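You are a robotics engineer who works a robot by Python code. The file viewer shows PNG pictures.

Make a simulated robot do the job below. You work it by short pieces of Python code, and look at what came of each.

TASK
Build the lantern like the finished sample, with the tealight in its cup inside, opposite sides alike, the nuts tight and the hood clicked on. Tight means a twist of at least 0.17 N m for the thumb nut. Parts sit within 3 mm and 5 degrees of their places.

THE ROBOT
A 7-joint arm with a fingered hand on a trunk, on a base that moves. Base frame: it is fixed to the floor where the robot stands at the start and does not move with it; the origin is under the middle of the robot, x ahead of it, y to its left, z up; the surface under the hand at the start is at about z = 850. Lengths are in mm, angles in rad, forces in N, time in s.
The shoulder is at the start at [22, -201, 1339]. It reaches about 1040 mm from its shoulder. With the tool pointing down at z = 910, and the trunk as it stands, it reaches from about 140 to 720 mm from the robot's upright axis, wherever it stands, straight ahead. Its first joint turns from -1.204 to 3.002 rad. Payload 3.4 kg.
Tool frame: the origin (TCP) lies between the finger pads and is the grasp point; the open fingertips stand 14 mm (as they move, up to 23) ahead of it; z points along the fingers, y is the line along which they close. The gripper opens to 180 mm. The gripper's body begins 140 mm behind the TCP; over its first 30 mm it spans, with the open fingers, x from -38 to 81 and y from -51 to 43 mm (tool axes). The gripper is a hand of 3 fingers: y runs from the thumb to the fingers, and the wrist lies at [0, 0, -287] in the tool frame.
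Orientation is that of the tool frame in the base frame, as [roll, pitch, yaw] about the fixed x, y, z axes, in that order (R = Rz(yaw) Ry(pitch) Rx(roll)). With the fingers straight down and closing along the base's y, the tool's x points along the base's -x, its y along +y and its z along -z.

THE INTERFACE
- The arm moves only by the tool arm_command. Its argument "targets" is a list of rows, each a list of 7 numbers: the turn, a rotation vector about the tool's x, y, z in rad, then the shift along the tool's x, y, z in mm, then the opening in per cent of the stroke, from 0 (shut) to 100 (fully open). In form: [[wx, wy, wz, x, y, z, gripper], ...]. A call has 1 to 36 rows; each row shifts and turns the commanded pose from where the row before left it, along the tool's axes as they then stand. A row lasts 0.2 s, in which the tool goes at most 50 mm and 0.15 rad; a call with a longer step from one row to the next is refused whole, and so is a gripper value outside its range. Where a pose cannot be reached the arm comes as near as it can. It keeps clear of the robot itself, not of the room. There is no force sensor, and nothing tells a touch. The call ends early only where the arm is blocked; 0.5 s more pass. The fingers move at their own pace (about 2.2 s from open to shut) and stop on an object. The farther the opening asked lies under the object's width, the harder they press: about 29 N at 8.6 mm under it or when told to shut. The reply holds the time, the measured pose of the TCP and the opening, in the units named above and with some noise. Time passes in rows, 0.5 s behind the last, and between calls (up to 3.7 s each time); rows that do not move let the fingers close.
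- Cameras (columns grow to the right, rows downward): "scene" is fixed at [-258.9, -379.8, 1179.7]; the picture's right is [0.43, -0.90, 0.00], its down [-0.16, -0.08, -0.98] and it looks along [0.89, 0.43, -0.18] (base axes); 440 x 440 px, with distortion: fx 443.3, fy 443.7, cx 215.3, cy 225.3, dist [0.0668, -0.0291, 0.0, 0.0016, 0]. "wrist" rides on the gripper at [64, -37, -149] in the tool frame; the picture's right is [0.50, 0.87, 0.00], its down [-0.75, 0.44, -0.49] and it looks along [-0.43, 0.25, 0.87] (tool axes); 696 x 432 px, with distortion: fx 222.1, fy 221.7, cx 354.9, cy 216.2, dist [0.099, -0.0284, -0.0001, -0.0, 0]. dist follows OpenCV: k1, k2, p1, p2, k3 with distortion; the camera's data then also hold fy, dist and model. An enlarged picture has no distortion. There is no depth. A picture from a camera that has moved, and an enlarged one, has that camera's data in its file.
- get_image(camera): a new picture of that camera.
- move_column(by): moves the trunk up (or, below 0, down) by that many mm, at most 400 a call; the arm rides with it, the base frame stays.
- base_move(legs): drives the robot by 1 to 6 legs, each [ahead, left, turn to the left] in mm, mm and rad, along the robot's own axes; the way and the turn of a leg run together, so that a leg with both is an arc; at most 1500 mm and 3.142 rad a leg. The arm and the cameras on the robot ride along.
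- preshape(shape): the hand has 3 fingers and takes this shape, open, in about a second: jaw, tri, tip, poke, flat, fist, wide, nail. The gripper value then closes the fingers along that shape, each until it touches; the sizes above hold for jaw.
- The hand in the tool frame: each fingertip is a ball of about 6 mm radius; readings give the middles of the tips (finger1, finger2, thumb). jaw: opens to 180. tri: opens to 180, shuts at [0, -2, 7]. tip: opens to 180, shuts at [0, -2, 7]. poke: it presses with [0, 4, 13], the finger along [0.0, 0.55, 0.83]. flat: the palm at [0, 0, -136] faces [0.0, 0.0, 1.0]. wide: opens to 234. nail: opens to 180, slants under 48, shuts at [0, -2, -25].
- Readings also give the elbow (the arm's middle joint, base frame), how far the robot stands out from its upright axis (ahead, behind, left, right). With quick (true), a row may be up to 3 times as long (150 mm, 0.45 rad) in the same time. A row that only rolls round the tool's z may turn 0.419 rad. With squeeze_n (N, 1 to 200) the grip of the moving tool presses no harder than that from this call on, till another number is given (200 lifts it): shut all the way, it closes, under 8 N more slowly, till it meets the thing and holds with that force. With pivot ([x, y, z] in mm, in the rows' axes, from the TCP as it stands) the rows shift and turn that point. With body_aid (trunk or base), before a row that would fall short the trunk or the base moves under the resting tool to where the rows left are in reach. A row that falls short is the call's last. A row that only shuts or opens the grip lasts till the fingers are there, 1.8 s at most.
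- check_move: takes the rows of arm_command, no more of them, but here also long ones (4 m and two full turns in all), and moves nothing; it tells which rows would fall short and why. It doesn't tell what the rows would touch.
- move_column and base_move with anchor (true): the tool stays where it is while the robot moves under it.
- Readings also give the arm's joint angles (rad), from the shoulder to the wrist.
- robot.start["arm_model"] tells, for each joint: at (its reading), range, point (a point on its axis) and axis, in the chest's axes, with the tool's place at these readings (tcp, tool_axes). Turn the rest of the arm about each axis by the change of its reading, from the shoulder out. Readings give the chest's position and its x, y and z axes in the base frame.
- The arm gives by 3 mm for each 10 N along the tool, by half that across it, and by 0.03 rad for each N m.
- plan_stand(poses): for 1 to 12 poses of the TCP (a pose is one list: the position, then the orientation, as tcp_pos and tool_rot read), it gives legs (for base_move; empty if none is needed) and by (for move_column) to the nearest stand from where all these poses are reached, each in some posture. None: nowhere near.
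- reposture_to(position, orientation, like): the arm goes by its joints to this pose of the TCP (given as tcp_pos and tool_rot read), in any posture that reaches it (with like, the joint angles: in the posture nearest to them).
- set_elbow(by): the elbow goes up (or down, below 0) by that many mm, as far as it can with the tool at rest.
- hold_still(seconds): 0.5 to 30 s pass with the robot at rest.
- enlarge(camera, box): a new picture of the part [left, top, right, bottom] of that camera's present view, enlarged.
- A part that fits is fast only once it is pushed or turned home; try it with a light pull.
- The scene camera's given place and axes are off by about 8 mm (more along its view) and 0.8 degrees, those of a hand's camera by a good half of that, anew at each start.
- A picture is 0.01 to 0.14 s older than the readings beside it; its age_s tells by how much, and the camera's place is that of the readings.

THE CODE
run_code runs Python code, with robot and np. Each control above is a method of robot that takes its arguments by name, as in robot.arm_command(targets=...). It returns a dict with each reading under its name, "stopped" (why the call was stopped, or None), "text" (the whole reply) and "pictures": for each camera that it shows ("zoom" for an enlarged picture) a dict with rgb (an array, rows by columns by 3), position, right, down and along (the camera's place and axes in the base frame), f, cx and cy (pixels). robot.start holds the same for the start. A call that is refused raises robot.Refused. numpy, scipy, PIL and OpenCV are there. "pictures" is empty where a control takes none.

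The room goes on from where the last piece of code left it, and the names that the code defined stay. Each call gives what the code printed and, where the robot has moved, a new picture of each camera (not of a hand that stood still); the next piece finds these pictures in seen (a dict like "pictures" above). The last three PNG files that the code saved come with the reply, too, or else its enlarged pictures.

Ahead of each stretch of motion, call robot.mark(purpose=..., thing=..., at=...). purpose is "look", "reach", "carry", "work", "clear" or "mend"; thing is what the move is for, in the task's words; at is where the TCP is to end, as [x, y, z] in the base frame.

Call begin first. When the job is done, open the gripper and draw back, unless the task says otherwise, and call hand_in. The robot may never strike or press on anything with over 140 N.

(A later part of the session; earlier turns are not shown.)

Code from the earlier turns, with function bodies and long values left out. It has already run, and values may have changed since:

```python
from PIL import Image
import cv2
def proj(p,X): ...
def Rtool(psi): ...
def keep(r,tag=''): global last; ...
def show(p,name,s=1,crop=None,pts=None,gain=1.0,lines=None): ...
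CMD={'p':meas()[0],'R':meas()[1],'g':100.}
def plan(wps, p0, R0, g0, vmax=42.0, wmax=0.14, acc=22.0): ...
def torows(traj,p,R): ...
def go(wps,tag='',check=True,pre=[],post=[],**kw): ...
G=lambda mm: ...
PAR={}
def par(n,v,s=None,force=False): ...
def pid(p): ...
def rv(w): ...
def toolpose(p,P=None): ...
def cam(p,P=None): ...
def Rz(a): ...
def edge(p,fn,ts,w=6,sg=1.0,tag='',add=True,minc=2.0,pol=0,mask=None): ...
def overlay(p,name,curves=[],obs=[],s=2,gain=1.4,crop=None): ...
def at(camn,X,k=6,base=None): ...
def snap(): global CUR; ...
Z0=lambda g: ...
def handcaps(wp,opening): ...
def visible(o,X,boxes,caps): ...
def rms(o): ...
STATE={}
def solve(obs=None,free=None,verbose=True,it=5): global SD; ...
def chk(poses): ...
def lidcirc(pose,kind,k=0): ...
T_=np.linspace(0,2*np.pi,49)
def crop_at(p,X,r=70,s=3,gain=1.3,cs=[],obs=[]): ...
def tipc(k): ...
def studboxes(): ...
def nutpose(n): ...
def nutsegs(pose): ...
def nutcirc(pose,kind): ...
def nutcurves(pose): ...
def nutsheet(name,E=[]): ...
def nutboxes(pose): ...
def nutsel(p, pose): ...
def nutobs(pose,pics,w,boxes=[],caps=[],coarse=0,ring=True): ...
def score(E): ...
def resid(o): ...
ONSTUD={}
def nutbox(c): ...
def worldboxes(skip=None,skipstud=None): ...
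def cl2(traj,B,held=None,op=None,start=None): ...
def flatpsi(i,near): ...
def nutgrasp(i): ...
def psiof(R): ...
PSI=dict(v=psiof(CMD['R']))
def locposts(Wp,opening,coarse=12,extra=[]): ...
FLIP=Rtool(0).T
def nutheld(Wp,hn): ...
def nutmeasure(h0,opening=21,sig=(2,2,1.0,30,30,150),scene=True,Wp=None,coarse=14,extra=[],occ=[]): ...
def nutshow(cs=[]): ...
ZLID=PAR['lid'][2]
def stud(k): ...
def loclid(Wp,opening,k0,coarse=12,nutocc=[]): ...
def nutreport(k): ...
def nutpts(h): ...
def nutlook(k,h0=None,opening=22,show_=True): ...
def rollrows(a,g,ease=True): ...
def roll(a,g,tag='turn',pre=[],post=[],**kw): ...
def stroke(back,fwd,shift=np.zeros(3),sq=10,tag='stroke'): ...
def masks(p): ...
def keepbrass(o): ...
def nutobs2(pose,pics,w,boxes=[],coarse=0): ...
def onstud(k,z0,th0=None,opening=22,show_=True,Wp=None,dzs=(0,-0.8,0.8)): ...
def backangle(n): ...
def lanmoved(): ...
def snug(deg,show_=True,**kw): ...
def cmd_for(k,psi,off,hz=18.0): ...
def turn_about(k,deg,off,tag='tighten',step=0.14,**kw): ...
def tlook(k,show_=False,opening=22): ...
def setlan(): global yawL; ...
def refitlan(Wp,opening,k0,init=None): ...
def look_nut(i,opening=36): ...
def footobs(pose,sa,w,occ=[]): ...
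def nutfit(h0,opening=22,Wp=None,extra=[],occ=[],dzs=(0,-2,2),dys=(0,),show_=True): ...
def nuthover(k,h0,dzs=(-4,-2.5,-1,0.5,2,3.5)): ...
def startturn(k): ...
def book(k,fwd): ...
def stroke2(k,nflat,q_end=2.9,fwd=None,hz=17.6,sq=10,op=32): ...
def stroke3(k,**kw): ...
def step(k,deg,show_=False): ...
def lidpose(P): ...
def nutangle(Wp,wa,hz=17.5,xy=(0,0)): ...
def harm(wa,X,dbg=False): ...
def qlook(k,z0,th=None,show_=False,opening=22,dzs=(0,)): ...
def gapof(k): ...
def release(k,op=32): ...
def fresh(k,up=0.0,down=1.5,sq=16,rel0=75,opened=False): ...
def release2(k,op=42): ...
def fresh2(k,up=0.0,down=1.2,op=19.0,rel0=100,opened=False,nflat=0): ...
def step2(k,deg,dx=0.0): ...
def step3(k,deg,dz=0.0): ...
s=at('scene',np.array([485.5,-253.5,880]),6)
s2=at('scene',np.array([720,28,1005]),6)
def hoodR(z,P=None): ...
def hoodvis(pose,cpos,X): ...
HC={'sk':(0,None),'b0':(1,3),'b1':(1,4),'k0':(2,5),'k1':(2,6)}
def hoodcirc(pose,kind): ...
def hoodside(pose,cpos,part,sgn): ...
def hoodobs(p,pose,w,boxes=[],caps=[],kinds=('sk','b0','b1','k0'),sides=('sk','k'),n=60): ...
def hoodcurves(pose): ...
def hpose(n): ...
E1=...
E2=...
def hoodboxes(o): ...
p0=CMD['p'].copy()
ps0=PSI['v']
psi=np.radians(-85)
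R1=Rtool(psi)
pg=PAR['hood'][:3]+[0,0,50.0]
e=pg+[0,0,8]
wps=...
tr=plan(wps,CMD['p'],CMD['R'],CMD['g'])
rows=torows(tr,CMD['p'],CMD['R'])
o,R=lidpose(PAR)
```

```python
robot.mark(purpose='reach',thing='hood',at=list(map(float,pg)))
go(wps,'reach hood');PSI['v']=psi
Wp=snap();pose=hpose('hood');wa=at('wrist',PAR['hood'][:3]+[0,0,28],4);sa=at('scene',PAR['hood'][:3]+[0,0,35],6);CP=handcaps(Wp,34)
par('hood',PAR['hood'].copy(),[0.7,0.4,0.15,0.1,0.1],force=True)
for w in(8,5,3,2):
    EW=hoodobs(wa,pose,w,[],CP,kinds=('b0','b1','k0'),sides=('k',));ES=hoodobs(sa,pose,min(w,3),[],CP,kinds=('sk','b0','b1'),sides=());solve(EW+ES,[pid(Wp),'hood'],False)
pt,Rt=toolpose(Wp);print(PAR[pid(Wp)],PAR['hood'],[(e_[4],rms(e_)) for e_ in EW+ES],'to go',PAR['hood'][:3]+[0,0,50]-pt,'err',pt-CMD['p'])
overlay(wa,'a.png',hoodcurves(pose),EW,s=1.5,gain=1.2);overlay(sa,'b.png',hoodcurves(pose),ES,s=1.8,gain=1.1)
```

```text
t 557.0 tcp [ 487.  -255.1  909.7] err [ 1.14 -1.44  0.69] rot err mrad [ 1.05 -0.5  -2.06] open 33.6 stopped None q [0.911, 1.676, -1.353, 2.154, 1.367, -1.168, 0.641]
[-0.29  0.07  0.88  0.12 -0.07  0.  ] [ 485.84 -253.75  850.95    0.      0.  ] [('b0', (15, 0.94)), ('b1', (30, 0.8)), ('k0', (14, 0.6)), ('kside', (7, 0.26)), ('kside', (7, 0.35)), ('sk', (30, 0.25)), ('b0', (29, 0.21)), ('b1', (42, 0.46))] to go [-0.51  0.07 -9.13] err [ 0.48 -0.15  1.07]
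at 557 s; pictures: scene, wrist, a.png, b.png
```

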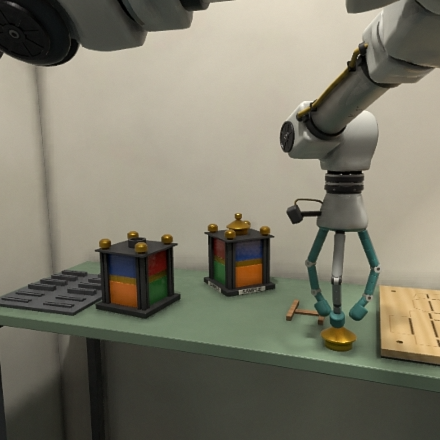

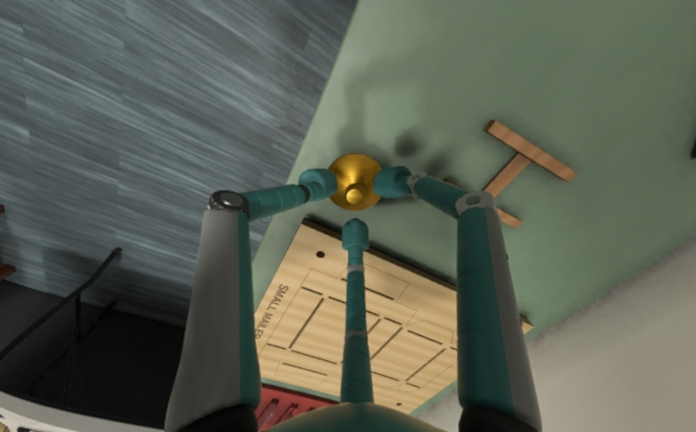

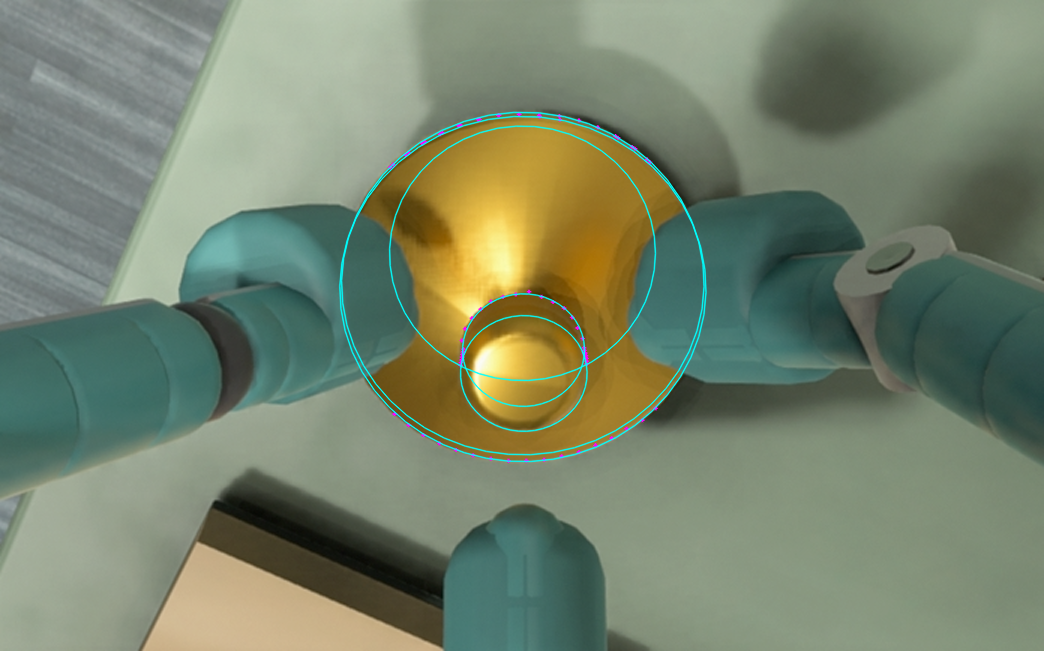

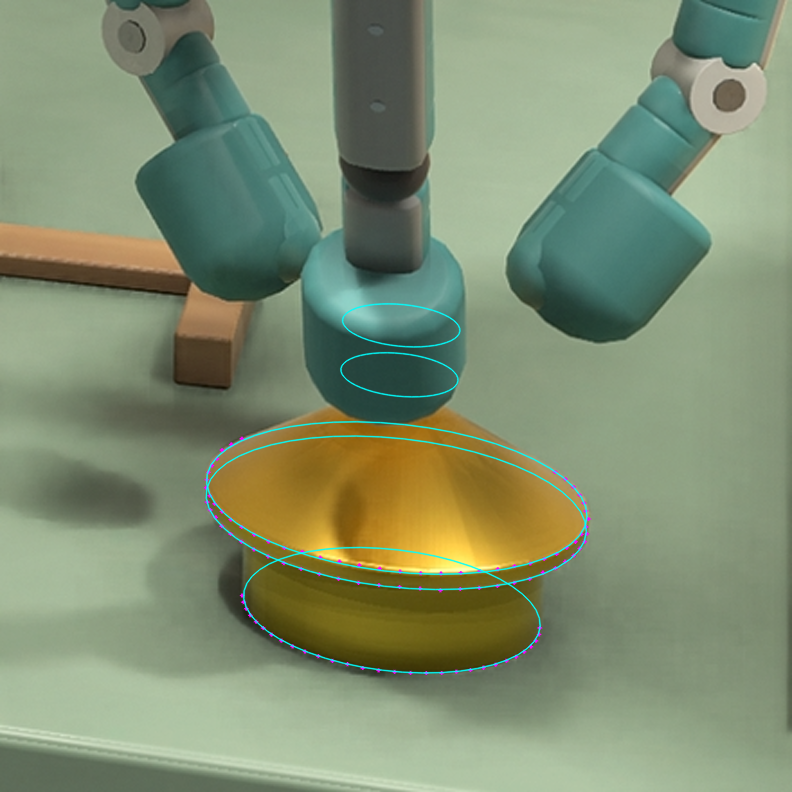

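```python
d=PAR['hood'][:3]+[0,0,50]-pt
go([dict(p=CMD['p']+d,g=G(26),v=7)],'grip hood',post=[Z0(0)],squeeze_n=11);print(last['fingertips'])
def hoodheld(Wp,hn):
    def pose(P):
        pt,Rt=toolpose(Wp,P);h=P[hn]
        return pt+Rt@(h[:3]+rv(np.r_[h[3:5],0]/1000)@[0,0,43.0]),Rt@rv(np.r_[h[3:5],0]/1000)@FLIP
    return pose
def hoodfit(h0,Wp=None,extra=[],occ=[],ws=(8,5,3,2),opening=16,skinds=('sk','b0','b1'),ssides=('sk',)):
    Wp=Wp or snap();hn='h_'+pid(Wp);pose=hoodheld(Wp,hn);par(hn,h0,[1.5,1.5,2,40,40],force=True);o,R=pose(PAR)
    wa=at('wrist',o+R@[0,0,28],4);sa=at('scene',o+R@[0,0,12],6);CP=handcaps(Wp,opening)
    for w in ws:
        EW=hoodobs(wa,pose,w,[],CP,kinds=('b1','k0'),sides=('k',));ES=hoodobs(sa,pose,w,occ,CP,kinds=skinds,sides=ssides)
        solve(EW+ES+extra,[hn,pid(Wp)],False)
    o,R=pose(PAR);print('knob in hand',PAR[hn],'+-',SD[hn],'hood',o,'tilt',R[:2,2]*1000,[(e_[4],rms(e_)) for e_ in EW+ES])
    STATE.update(W=Wp,hn=hn,pose=pose,EW=EW+ES,pics=[wa,sa]);return PAR[hn].copy()
def hoodshow(cs=[]):
    wa,sa=STATE['pics'];pose=STATE['pose'];o,R=pose(PAR);C=hoodcurves(pose)+cs
    Image.fromarray(np.vstack([np.hstack([crop_at(wa,o+[0,0,25],170,1.6,1.3,C,STATE['EW']),crop_at(sa,o+[0,0,10],136,2,1.3,C,STATE['EW'])]),np.hstack([crop_at(wa,o+[0,0,25],170,1.6,1.3),crop_at(sa,o+[0,0,10],136,2,1.3)])])).save('a.png')
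hh=hoodfit([0,0,6.5,0,0]);hoodshow()
```

```text
t 558.9 tcp [ 484.6 -255.3  901.5] err [-0.76 -1.7   1.62] rot err mrad [-0.95 -0.68 -2.06] open 13.2 stopped None q [0.897, 1.67, -1.365, 2.15, 1.347, -1.145, 0.649]
[[11.2, 5.8, 7.0], [-11.6, 7.2, 7.3], [0.6, -10.1, 6.1]]
knob in hand [-0.07  1.77  5.44 22.56  3.04] +- [0.18 0.2  0.51 5.74 3.75] hood [ 485.61 -253.49  851.46] tilt [23.09 -3.31] [('b1', (18, 0.66)), ('k0', (3, 0.5)), ('sk', (29, 0.17)), ('b0', (29, 0.3)), ('b1', (41, 0.32)), ('skside', (4, 0.43)), ('skside', (4, 0.48))]
at 559 s; pictures: scene, wrist, a.png
```

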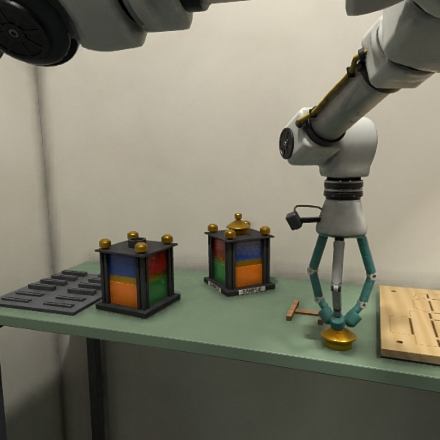

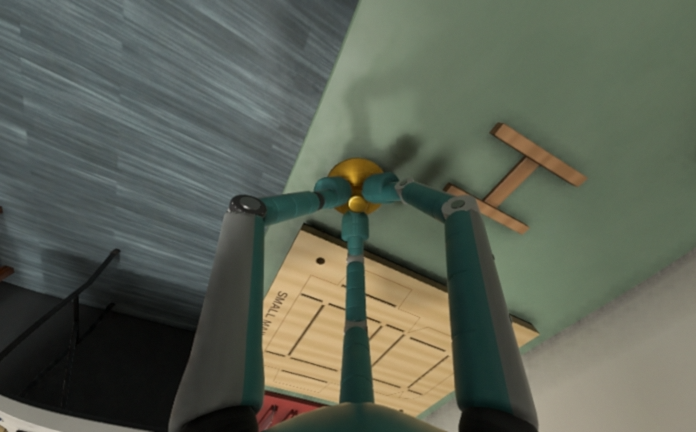

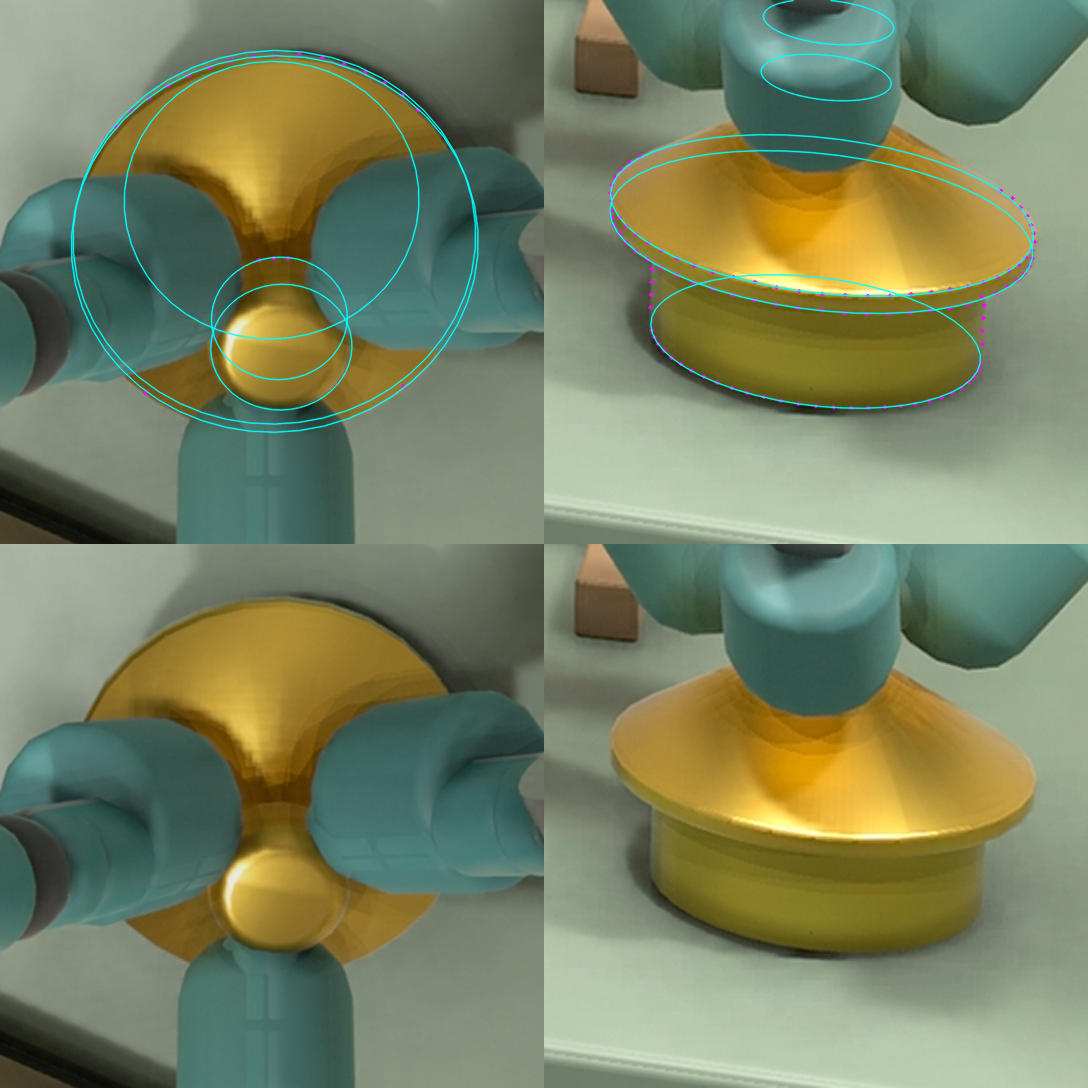

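```python
oL,RL=lidpose(PAR);ZC=oL[2]+PAR['lhc'][0];print(oL,ZC,PAR['lro'])
o,R=STATE['pose'](PAR);pt,Rt=toolpose(STATE['W']);off=o-pt
p0=CMD['p'].copy();e=np.r_[oL[:2],ZC+8]-off-[0,0.3,1.5]
wps=[dict(p=p0+[0,0,14],v=9,r=4),dict(p=p0+[2,15,80],r=50,v=36),dict(p=np.r_[e[:2]+[-8,-120],1082],r=70,v=40),dict(p=e+[0,0,24],r=18,v=34),dict(p=e,v=12)]
held=np.array([[22*np.cos(a),22*np.sin(a),41,8] for a in np.arange(12)*np.pi/6])
tr=plan(wps,CMD['p'],CMD['R'],0);c=cl2(tr,worldboxes(),held=held,op=18);print(len(tr),c)
print([np.round(t[0]).astype(int).tolist() for t in tr]);assert min(c)>4
robot.mark(purpose='carry',thing='hood',at=list(map(float,e+[0,0,-24])))
go(wps,'carry hood');print(last['fingertips'])
```

```text
[513.21 172.17 980.43] 996.6548685918791 [18.94]
18 [238, 237, 233, 225, 207, 183, 160, 140, 125, 109, 80, 54, 37, 29, 28, 25, 15, 6]
[[485, -254, 907], [485, -253, 916], [486, -248, 938], [487, -235, 970], [489, -205, 991], [491, -168, 1005], [494, -132, 1017], [496, -96, 1030], [498, -59, 1043], [500, -23, 1056], [502, 14, 1068], [505, 51, 1076], [507, 84, 1079], [509, 116, 1079], [511, 149, 1077], [512, 168, 1071], [512, 172, 1060], [512, 172, 1052]]
t 563.1 tcp [ 511.8  170.9 1052.3] err [-0.64 -0.72  0.72] rot err mrad [-0.95 -0.68 -2.06] open 13.6 stopped None q [1.346, 0.735, -1.307, 2.234, 1.497, -1.763, 1.581]
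[[11.2, 5.8, 7.0], [-10.7, 7.7, 7.2], [0.6, -10.1, 6.1]]
at 563 s; pictures: scene, wrist
```

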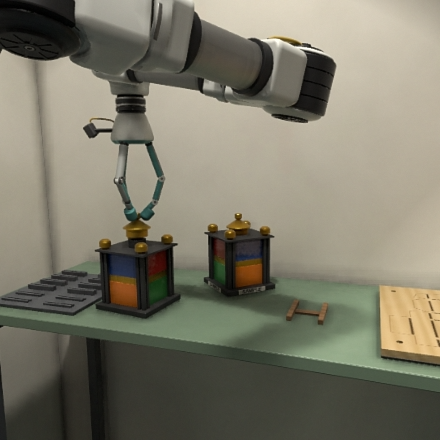

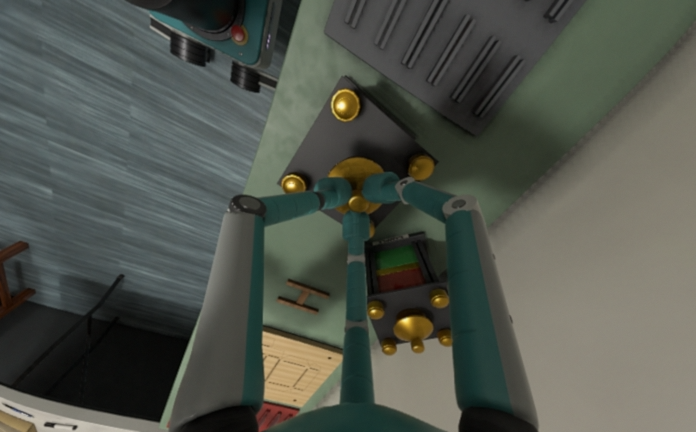

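```python
def hoodhover(h0,ws=(8,5,3,2)):
    Wp=snap();hn='h_'+pid(Wp);par(hn,h0,1,force=True);o,R=hoodheld(Wp,hn)(PAR)
    HB=[(b[0],b[1],b[2]+2) for b in hoodboxes(o)]
    EL=loclid(Wp,16,'NR',nutocc=HB);EL=loclid(Wp,16,'NR',coarse=2,nutocc=HB)
    occ=sum([[(b[0],b[1],b[2]+1) for b in nutbox(stud(j)+[0,0,z])] for j,z in ONSTUD.items()],[])
    h=hoodfit(h0,Wp,EL,occ,ws);o,R=STATE['pose'](PAR);oL,RL=lidpose(PAR);pt,Rt=toolpose(Wp)
    print('skirt vs collar',(o-oL)[:2],'over collar top %.2f over lid %.2f'%(o[2]-ZC,o[2]-oL[2]),'tilt',R[:2,2]*1000,'tcp vs collar',pt-oL,'err',pt-CMD['p'])
    hoodshow([lidcirc(lidpose,'top')(PAR,T_),lidcirc(lidpose,'base')(PAR,T_)]);return h
hh=hoodhover(hh)
```

```text
loc [-0.27 -0.45  0.46 -0.28  0.07 -0.06] tool err [0.3  0.4  1.41] [ 3.28 -0.55 -0.04] n 99 med 0.14
loc [-0.27 -0.47  0.46 -0.28  0.06 -0.09] tool err [0.29 0.39 1.41] [ 3.28 -0.55 -0.07] n 98 med 0.13
knob in hand [-0.05  2.61  6.79 43.59 -2.62] +- [0.11 0.1  0.26 5.45 4.01] hood [ 513.54  172.03 1003.29] tilt [43.07  2.46] [('b1', (18, 0.57)), ('k0', (3, 0.37)), ('kside', (3, 1.27)), ('sk', (28, 0.21)), ('b0', (28, 0.54)), ('b1', (33, 0.84)), ('skside', (7, 0.39)), ('skside', (7, 0.31))]
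skirt vs collar [ 0.33 -0.14] over collar top 6.63 over lid 22.86 tilt [43.07  2.46] tcp vs collar [-0.42 -0.23 72.61] err [0.35 0.31 1.46]
at 563 s; pictures: a.png
```

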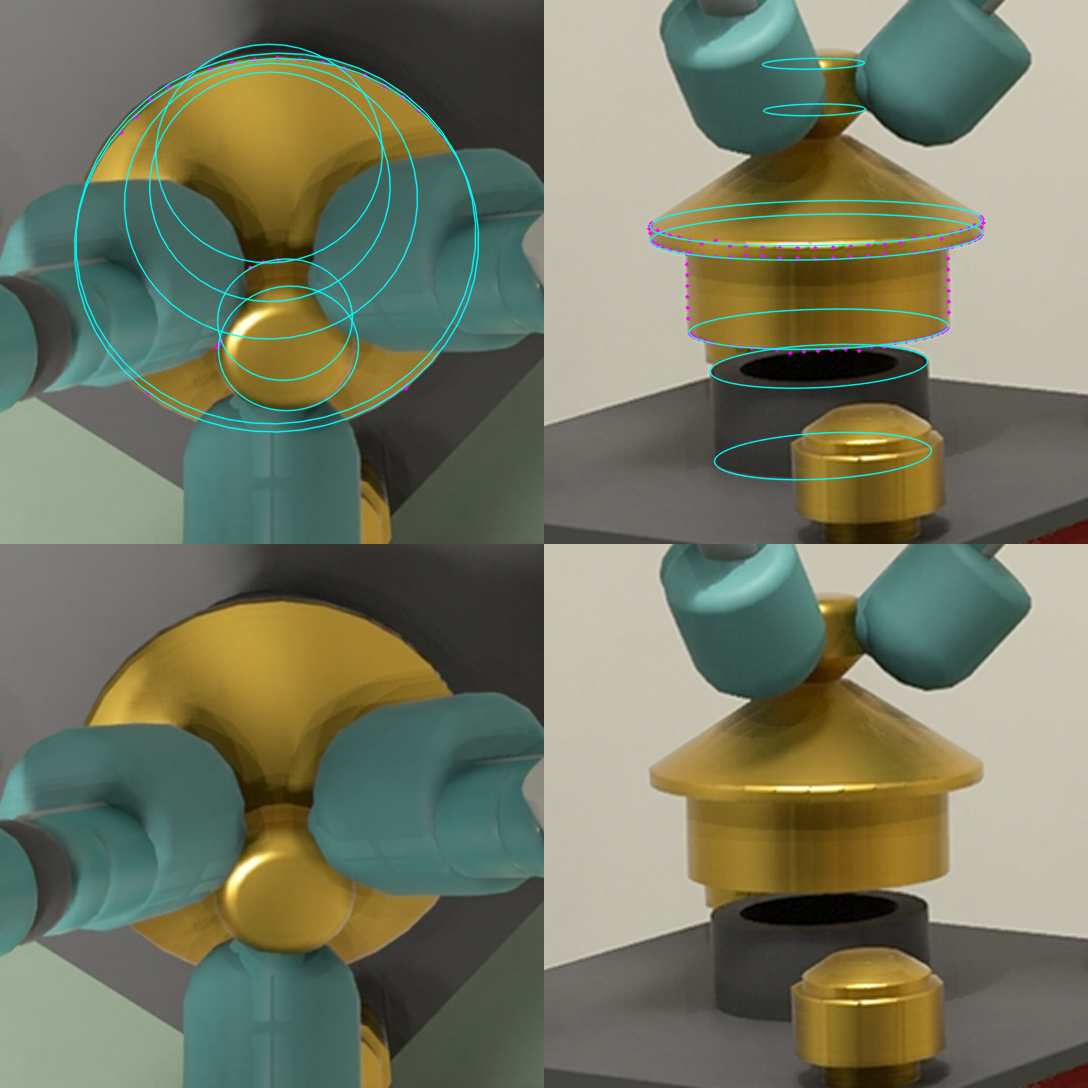

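```python
def noteal(e,m=4):
    if not e: return None
    p,f,uv,sg,tag=e;im=p['rgb'].astype(float);t=((im[...,1]>im[...,0]*1.25)&(im[...,2]>im[...,0]*1.2)).astype(np.uint8);t=cv2.dilate(t,np.ones((2*m+1,2*m+1)))
    ok=t[uv[:,1].round().astype(int),uv[:,0].round().astype(int)]==0
    if ok.sum()<2: return None
    ix=np.r_[ok,ok];return (p,lambda P:f(P)[ix],uv[ok],sg,tag)
def hoodobsW(wa,pose,w):
    o,R=pose(PAR);cp=cam(wa)['position'];c=(cp-o)@R;a0=np.arctan2(c[1],c[0]);E=[]
    for kd,lo,hi,n in(('b0',-70,70,28),('b1',100,260,32),('k0',-100,100,20),('k1',80,125,5),('k1',235,280,5)):
        E.append(noteal(edge(wa,hoodcirc(pose,kd),a0+np.radians(np.linspace(lo,hi,n)),w,sg=0.8,add=False,minc=2.5,tag=kd)))
    return [e for e in E if e]
def hoodfit(h0,Wp=None,extra=[],occ=[],ws=(8,5,3,2),opening=16,skinds=('sk','b0'),ssides=('sk',)):
    Wp=Wp or snap();hn='h_'+pid(Wp);pose=hoodheld(Wp,hn);par(hn,h0,[1.5,1.5,2,40,40],force=True);o,R=pose(PAR)
    wa=at('wrist',o+R@[0,0,28],6);sa=at('scene',o+R@[0,0,12],6);CP=handcaps(Wp,opening)
    for w in ws:
        EW=hoodobsW(wa,pose,w+1);ES=hoodobs(sa,pose,w,occ,CP,kinds=skinds,sides=ssides)
        solve(EW+ES+extra,[hn,pid(Wp)],False)
    o,R=pose(PAR);print('knob in hand',PAR[hn],'+-',SD[hn],'hood',o,'tilt',R[:2,2]*1000,[(e_[4],rms(e_)) for e_ in EW+ES])
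    STATE.update(W=Wp,hn=hn,pose=pose,EW=EW+ES,pics=[wa,sa]);return PAR[hn].copy()
def hoodshow(cs=[]):
    wa,sa=STATE['pics'];pose=STATE['pose'];o,R=pose(PAR);C=hoodcurves(pose)
    Image.fromarray(np.vstack([np.hstack([crop_at(wa,o+[0,0,25],210,1.2952,1.3,C,STATE['EW']),crop_at(sa,o+[0,0,10],136,2,1.3,C+cs,STATE['EW'])]),np.hstack([crop_at(wa,o+[0,0,25],210,1.2952,1.3),crop_at(sa,o+[0,0,10],136,2,1.3)])])).save('a.png')
hh=hoodhover(hh+[-0.2,-0.4,0,-12,6],ws=(4,3,2))
```

```text
loc [-0.28 -0.46  0.46 -0.28  0.06 -0.06] tool err [0.29 0.39 1.41] [ 3.28 -0.55 -0.05] n 98 med 0.14
loc [-0.27 -0.46  0.46 -0.28  0.06 -0.09] tool err [0.29 0.39 1.41] [ 3.28 -0.55 -0.07] n 98 med 0.15
knob in hand [-0.27  2.26  6.24 38.1  -4.12] +- [0.08 0.06 0.18 2.26 2.32] hood [ 513.39  171.78 1003.48] tilt [36.79  4.22] [('b0', (19, 1.01)), ('b1', (10, 0.33)), ('k0', (5, 0.35)), ('k1', (4, 0.85)), ('k1', (4, 0.33)), ('sk', (29, 0.32)), ('b0', (29, 0.47)), ('skside', (6, 0.13)), ('skside', (6, 0.47))]
skirt vs collar [ 0.18 -0.39] over collar top 6.83 over lid 23.05 tilt [36.79  4.22] tcp vs collar [-0.51 -0.15 72.26] err [0.26 0.39 1.11]
at 563 s; pictures: a.png
```

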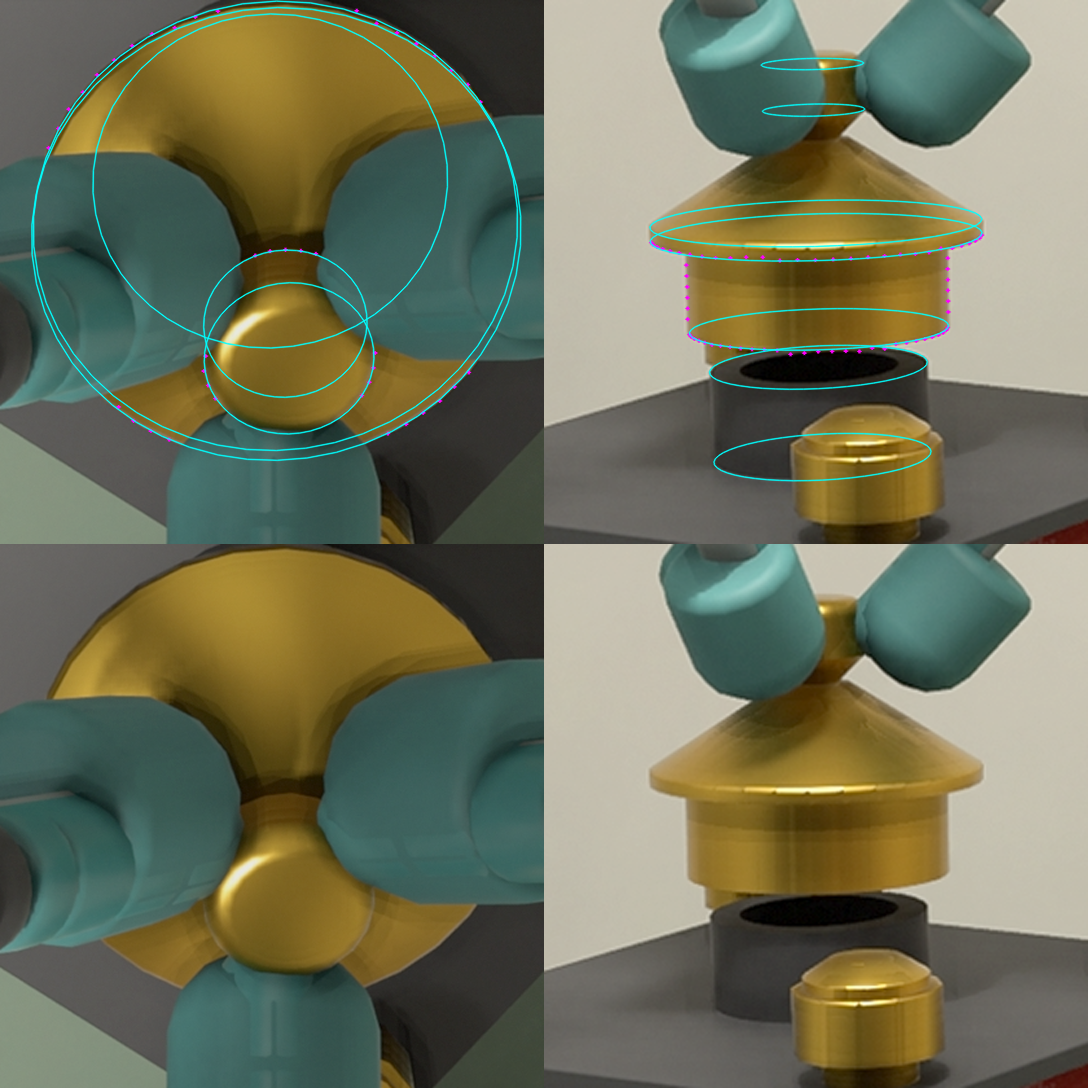

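```python
o,R=STATE['pose'](PAR);pt,Rt=toolpose(STATE['W']);Q=rv(np.array([0.002,-0.035,0]))
tgt=np.r_[oL[:2],ZC+1.8]+Q@(pt-o);d=tgt-pt;print(d)
go([dict(p=CMD['p']+d,R=Q@CMD['R'],v=3)],'level hood')
hh=hoodhover(hh,ws=(5,3,2))
```

```text
[-1.9   0.29 -5.08]
t 564.1 tcp [ 510.3  171.7 1048.2] err [-0.24 -0.21  1.7 ] rot err mrad [ 2.1  -0.37 -1.04] open 13.6 stopped None q [1.333, 0.742, -1.321, 2.269, 1.449, -1.754, 1.6]
loc [ 0.3   0.37  1.27 -0.16 -0.26 -0.03] tool err [0.44 0.34 1.07] [ 2.43  0.42 -0.82] n 131 med 0.38
loc [ 0.31  0.37  1.23 -0.15 -0.28 -0.03] tool err [0.45 0.34 1.03] [ 2.44  0.4  -0.83] n 129 med 0.4
knob in hand [-0.32  2.25  6.13 40.16 -2.65] +- [0.07 0.06 0.16 2.26 2.3 ] hood [513.25 172.07 998.34] tilt [5.42 1.37] [('b0', (19, 0.82)), ('b1', (10, 0.34)), ('k0', (5, 0.46)), ('k1', (4, 0.79)), ('k1', (4, 0.23)), ('sk', (29, 0.39)), ('b0', (29, 0.63)), ('skside', (6, 0.25)), ('skside', (6, 0.57))]
skirt vs collar [ 0.04 -0.1 ] over collar top 1.69 over lid 17.91 tilt [5.42 1.37] tcp vs collar [-2.21  0.05 66.96] err [0.47 0.31 0.88]
at 564 s; pictures: scene, wrist, a.png
```

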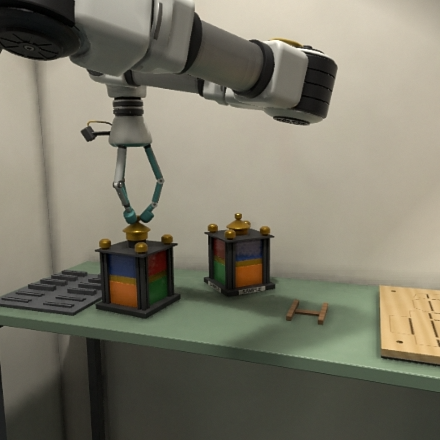

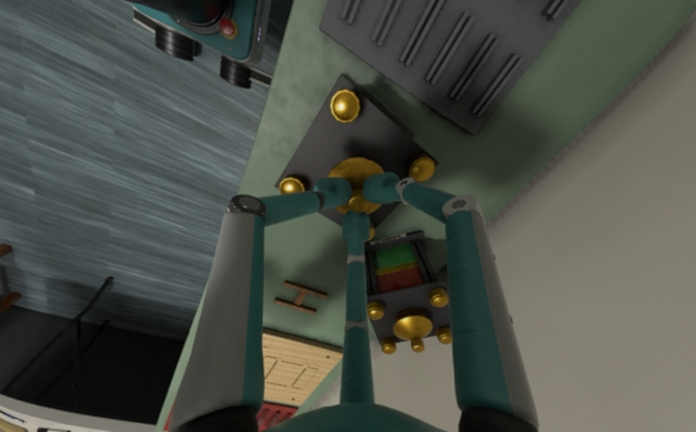

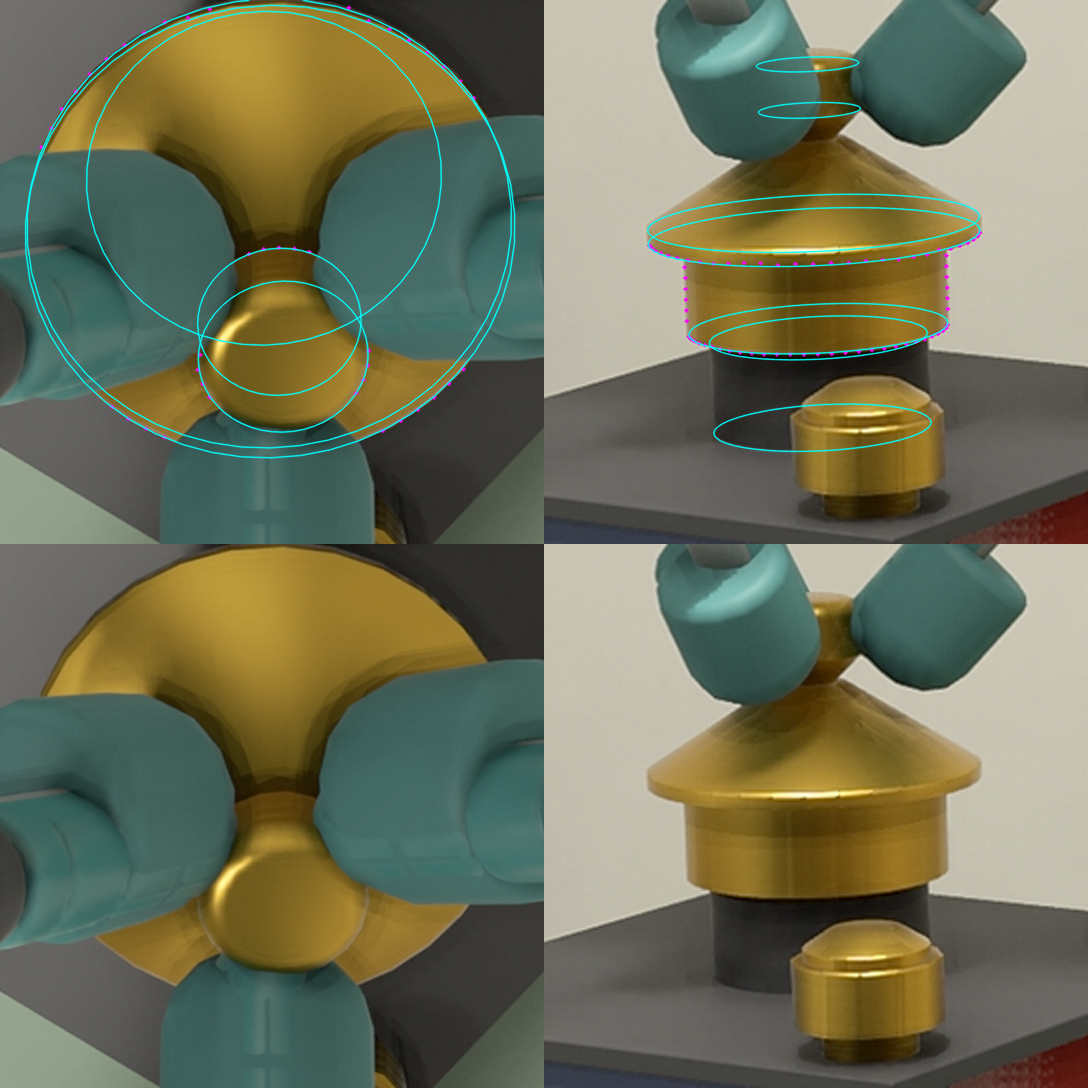

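```python
go([dict(p=CMD['p']+[0.15,-0.15,-7.0],v=2.5)],'hood on')
hh=hoodhover(hh,ws=(6,4,3,2));print(last['fingertips'])
```

```text
t 565.3 tcp [ 510.7  171.5 1041.3] err [ 0.01 -0.26  1.8 ] rot err mrad [-0.07  1.45 -0.05] open 13.4 stopped None q [1.323, 0.742, -1.328, 2.269, 1.435, -1.747, 1.599]
loc [ 0.56  0.07 -0.77  0.06  0.01 -0.38] tool err [-0.11  0.54  2.34] [3.82 1.05 0.36] n 124 med 0.38
loc [ 0.56  0.07 -0.78  0.07 -0.   -0.43] tool err [-0.12  0.54  2.33] [3.82 1.04 0.3 ] n 124 med 0.37
knob in hand [-0.36  2.1   6.12 27.99 -1.04] +- [0.08 0.06 0.16 2.34 2.3 ] hood [513.13 172.28 992.4 ] tilt [-6.74 -1.65] [('b0', (18, 0.92)), ('b1', (10, 0.33)), ('k0', (5, 0.3)), ('k1', (5, 0.51)), ('k1', (4, 0.21)), ('sk', (13, 0.58)), ('b0', (29, 0.43)), ('skside', (6, 0.08)), ('skside', (6, 0.56))]
skirt vs collar [-0.08  0.11] over collar top -4.26 over lid 11.97 tilt [-6.74 -1.65] tcp vs collar [-2.71  0.18 61.01] err [-0.18  0.59  1.94]
[[11.2, 5.8, 7.0], [-10.7, 7.7, 7.2], [-0.2, -10.2, 7.4]]
at 565 s; pictures: scene, wrist, a.png
```

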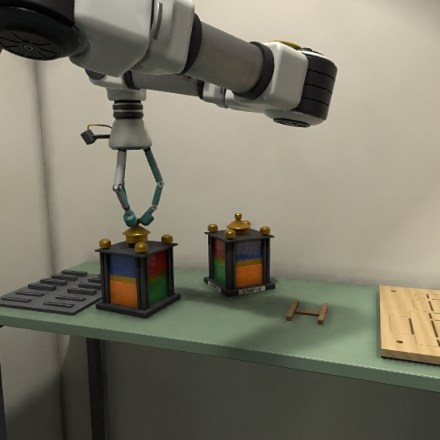

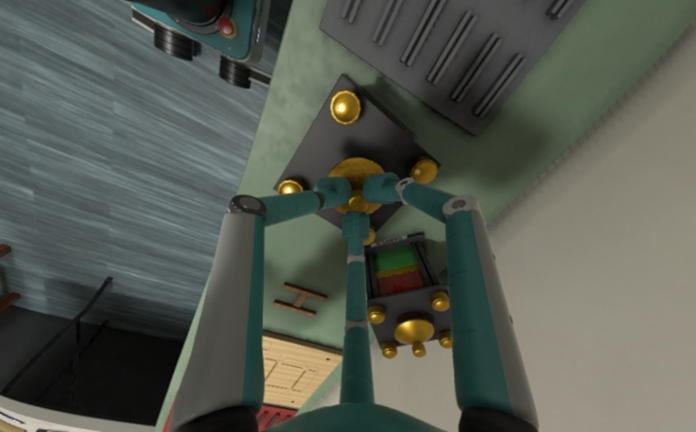

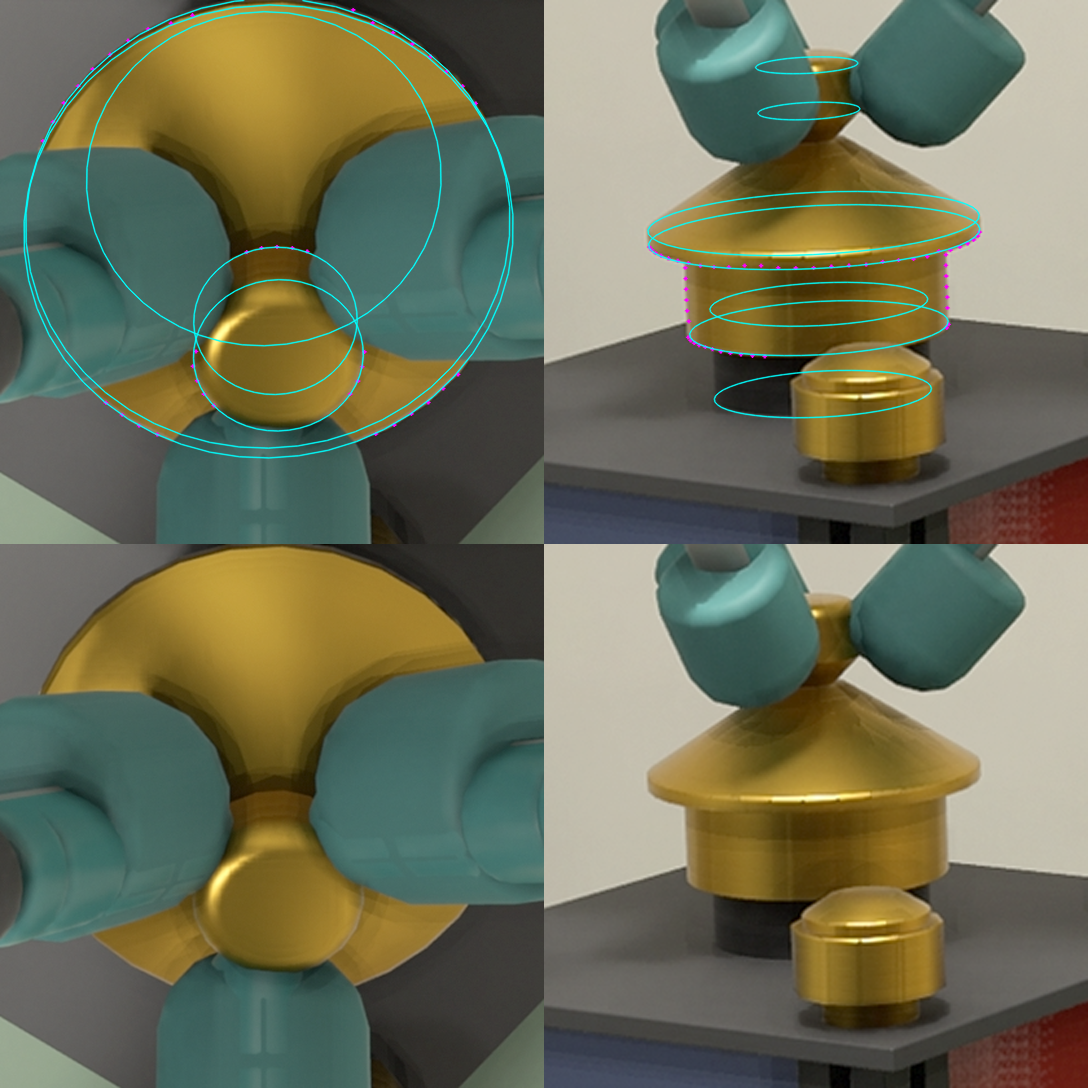

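```python
robot.mark(purpose='work',thing='hood',at=list(map(float,CMD['p']+[0.3,0,-13.5])))
go([dict(p=CMD['p']+[0.35,0,-13.5],v=3.5)],'hood down')
hh=hoodhover(hh,ws=(9,6,4,3,2));print(last['fingertips'])
```

```text
t 566.5 tcp [ 510.2  171.6 1029. ] err [-0.84 -0.16  3.  ] rot err mrad [1.01 0.54 0.96] open 13.4 stopped None q [1.302, 0.744, -1.344, 2.265, 1.403, -1.733, 1.593]
loc [ 0.04  0.38 -0.44  0.12  0.05 -0.06] tool err [-0.13  0.62  3.87] [3.02 0.04 0.67] n 123 med 0.27
loc [ 0.03  0.39 -0.44  0.13  0.04 -0.01] tool err [-0.14  0.63  3.88] [3.02 0.03 0.73] n 122 med 0.28
knob in hand [-0.41  2.16  5.93 31.2  -8.36] +- [0.08 0.06 0.16 2.29 2.32] hood [513.47 171.96 980.79] tilt [-4.85  6.28] [('b0', (19, 1.42)), ('b1', (11, 0.26)), ('k0', (5, 0.5)), ('k1', (4, 0.31)), ('k1', (4, 0.51)), ('sk', (11, 0.48)), ('b0', (22, 0.45)), ('skside', (6, 0.56)), ('skside', (6, 0.54))]
skirt vs collar [ 0.26 -0.21] over collar top -15.87 over lid 0.36 tilt [-4.85  6.28] tcp vs collar [-2.34  0.25 49.21] err [-0.17  0.65  3.63]
[[10.6, 7.5, 5.7], [-10.7, 7.7, 7.2], [-0.2, -10.2, 7.4]]
at 567 s; pictures: scene, wrist, a.png
```

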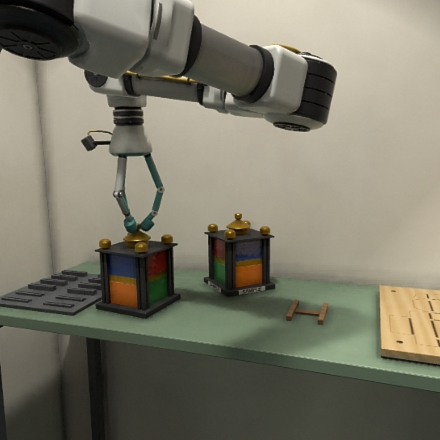

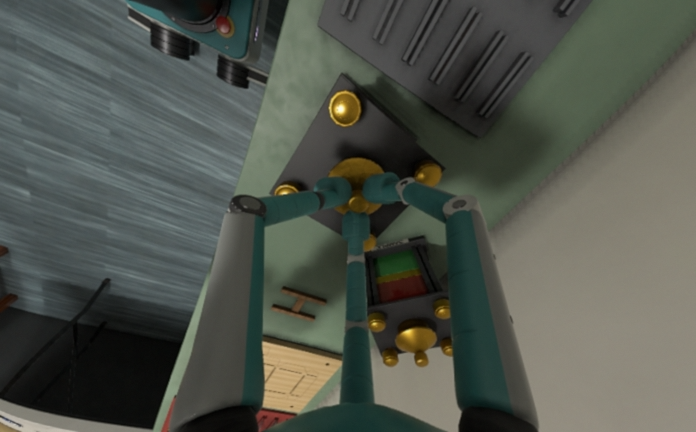

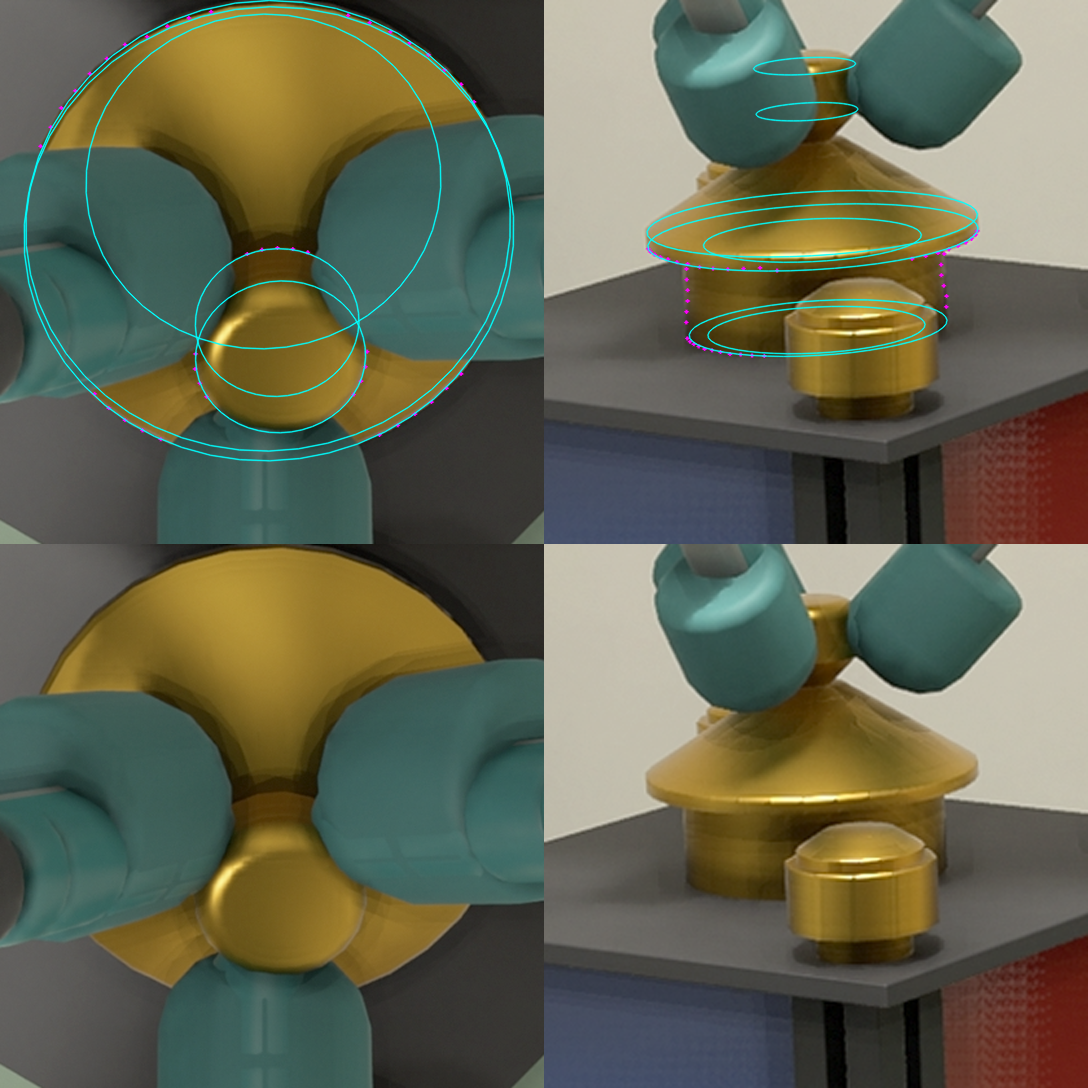

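```python
XH=np.r_[oL[:2],ZLID+18];snap();S_a=at('scene',XH,6)
go([dict(p=CMD['p']+[0,0,-4.0],v=2)],'press hood',squeeze_n=13)
hh=hoodhover(hh,ws=(5,3,2));print(last['fingertips']);S_b=at('scene',XH,6)
def shift(A,B,X,r=(26,10)):
    u,v=proj(cam(A),X)[0].round().astype(int);g=lambda p:cv2.GaussianBlur(p['rgb'].astype(np.float32).mean(2),(0,0),0.8)
    a,b=g(A),g(B);T=a[v-r[1]:v+r[1],u-r[0]:u+r[0]];m=14;Wn=b[v-r[1]-m:v+r[1]+m,u-r[0]-m:u+r[0]+m]
    c=cv2.matchTemplate(Wn,T,cv2.TM_CCOEFF_NORMED);j,i=np.unravel_index(c.argmax(),c.shape);q=lambda y0,y1,y2:0.5*(y0-y2)/(y0-2*y1+y2)
    dv=j+q(*c[j-1:j+2,i])-m if 0<j<2*m else np.nan;du=i+q(*c[j,i-1:i+2])-m if 0<i<2*m else np.nan
    sc=np.linalg.norm(proj(cam(A),X+[0,0,1])[0]-proj(cam(A),X)[0]);return 'right %.2f up %.2f mm (%.2f)'%(du/sc,-dv/sc,c.max())
rt=np.array([0.58,-0.81,0]);XB=np.r_[oL[:2],ZLID+17.5]-27*rt;XB2=np.r_[oL[:2],ZLID+17.5]+27*rt;XN=stud('NR')+[0,0,ZLID+6]
print('brim',shift(S_a,S_b,XB,(16,12)),shift(S_a,S_b,XB2,(16,12)),'nut',shift(S_a,S_b,XN,(44,24)))
```

```text
t 567.5 tcp [ 510.8  172.6 1029. ] err [-0.24  0.84  7.  ] rot err mrad [ 0.19 -1.54 -1.04] open 14.7 stopped None q [1.3, 0.744, -1.344, 2.262, 1.398, -1.731, 1.588]
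loc [-0.92 -0.61  0.66 -0.38  0.22  0.62] tool err [0.03 0.81 6.77] [ 4.86 -2.53 -0.12] n 126 med 0.36
loc [-0.93 -0.59  0.68 -0.37  0.24  0.67] tool err [0.03 0.82 6.78] [ 4.87 -2.51 -0.07] n 122 med 0.36
knob in hand [ -0.61   2.01   4.91  33.37 -10.28] +- [0.07 0.06 0.16 2.37 2.35] hood [513.5  171.94 980.79] tilt [-5.25  6.43] [('b0', (19, 1.44)), ('b1', (11, 0.19)), ('k0', (6, 0.6)), ('k1', (4, 0.8)), ('k1', (4, 0.41)), ('sk', (11, 0.4)), ('b0', (22, 0.43)), ('skside', (6, 0.41)), ('skside', (6, 0.51))]
skirt vs collar [ 0.29 -0.23] over collar top -15.86 over lid 0.36 tilt [-5.25  6.43] tcp vs collar [-2.17  0.45 48.19] err [0.   0.85 6.62]
[[10.6, 7.5, 5.7], [-11.7, 6.4, 5.8], [-0.2, -10.2, 7.4]]
brim right 0.01 up 0.03 mm (1.00) right -0.01 up 0.03 mm (1.00) nut right -0.00 up 0.00 mm (1.00)
at 568 s; pictures: scene, wrist, a.png
```

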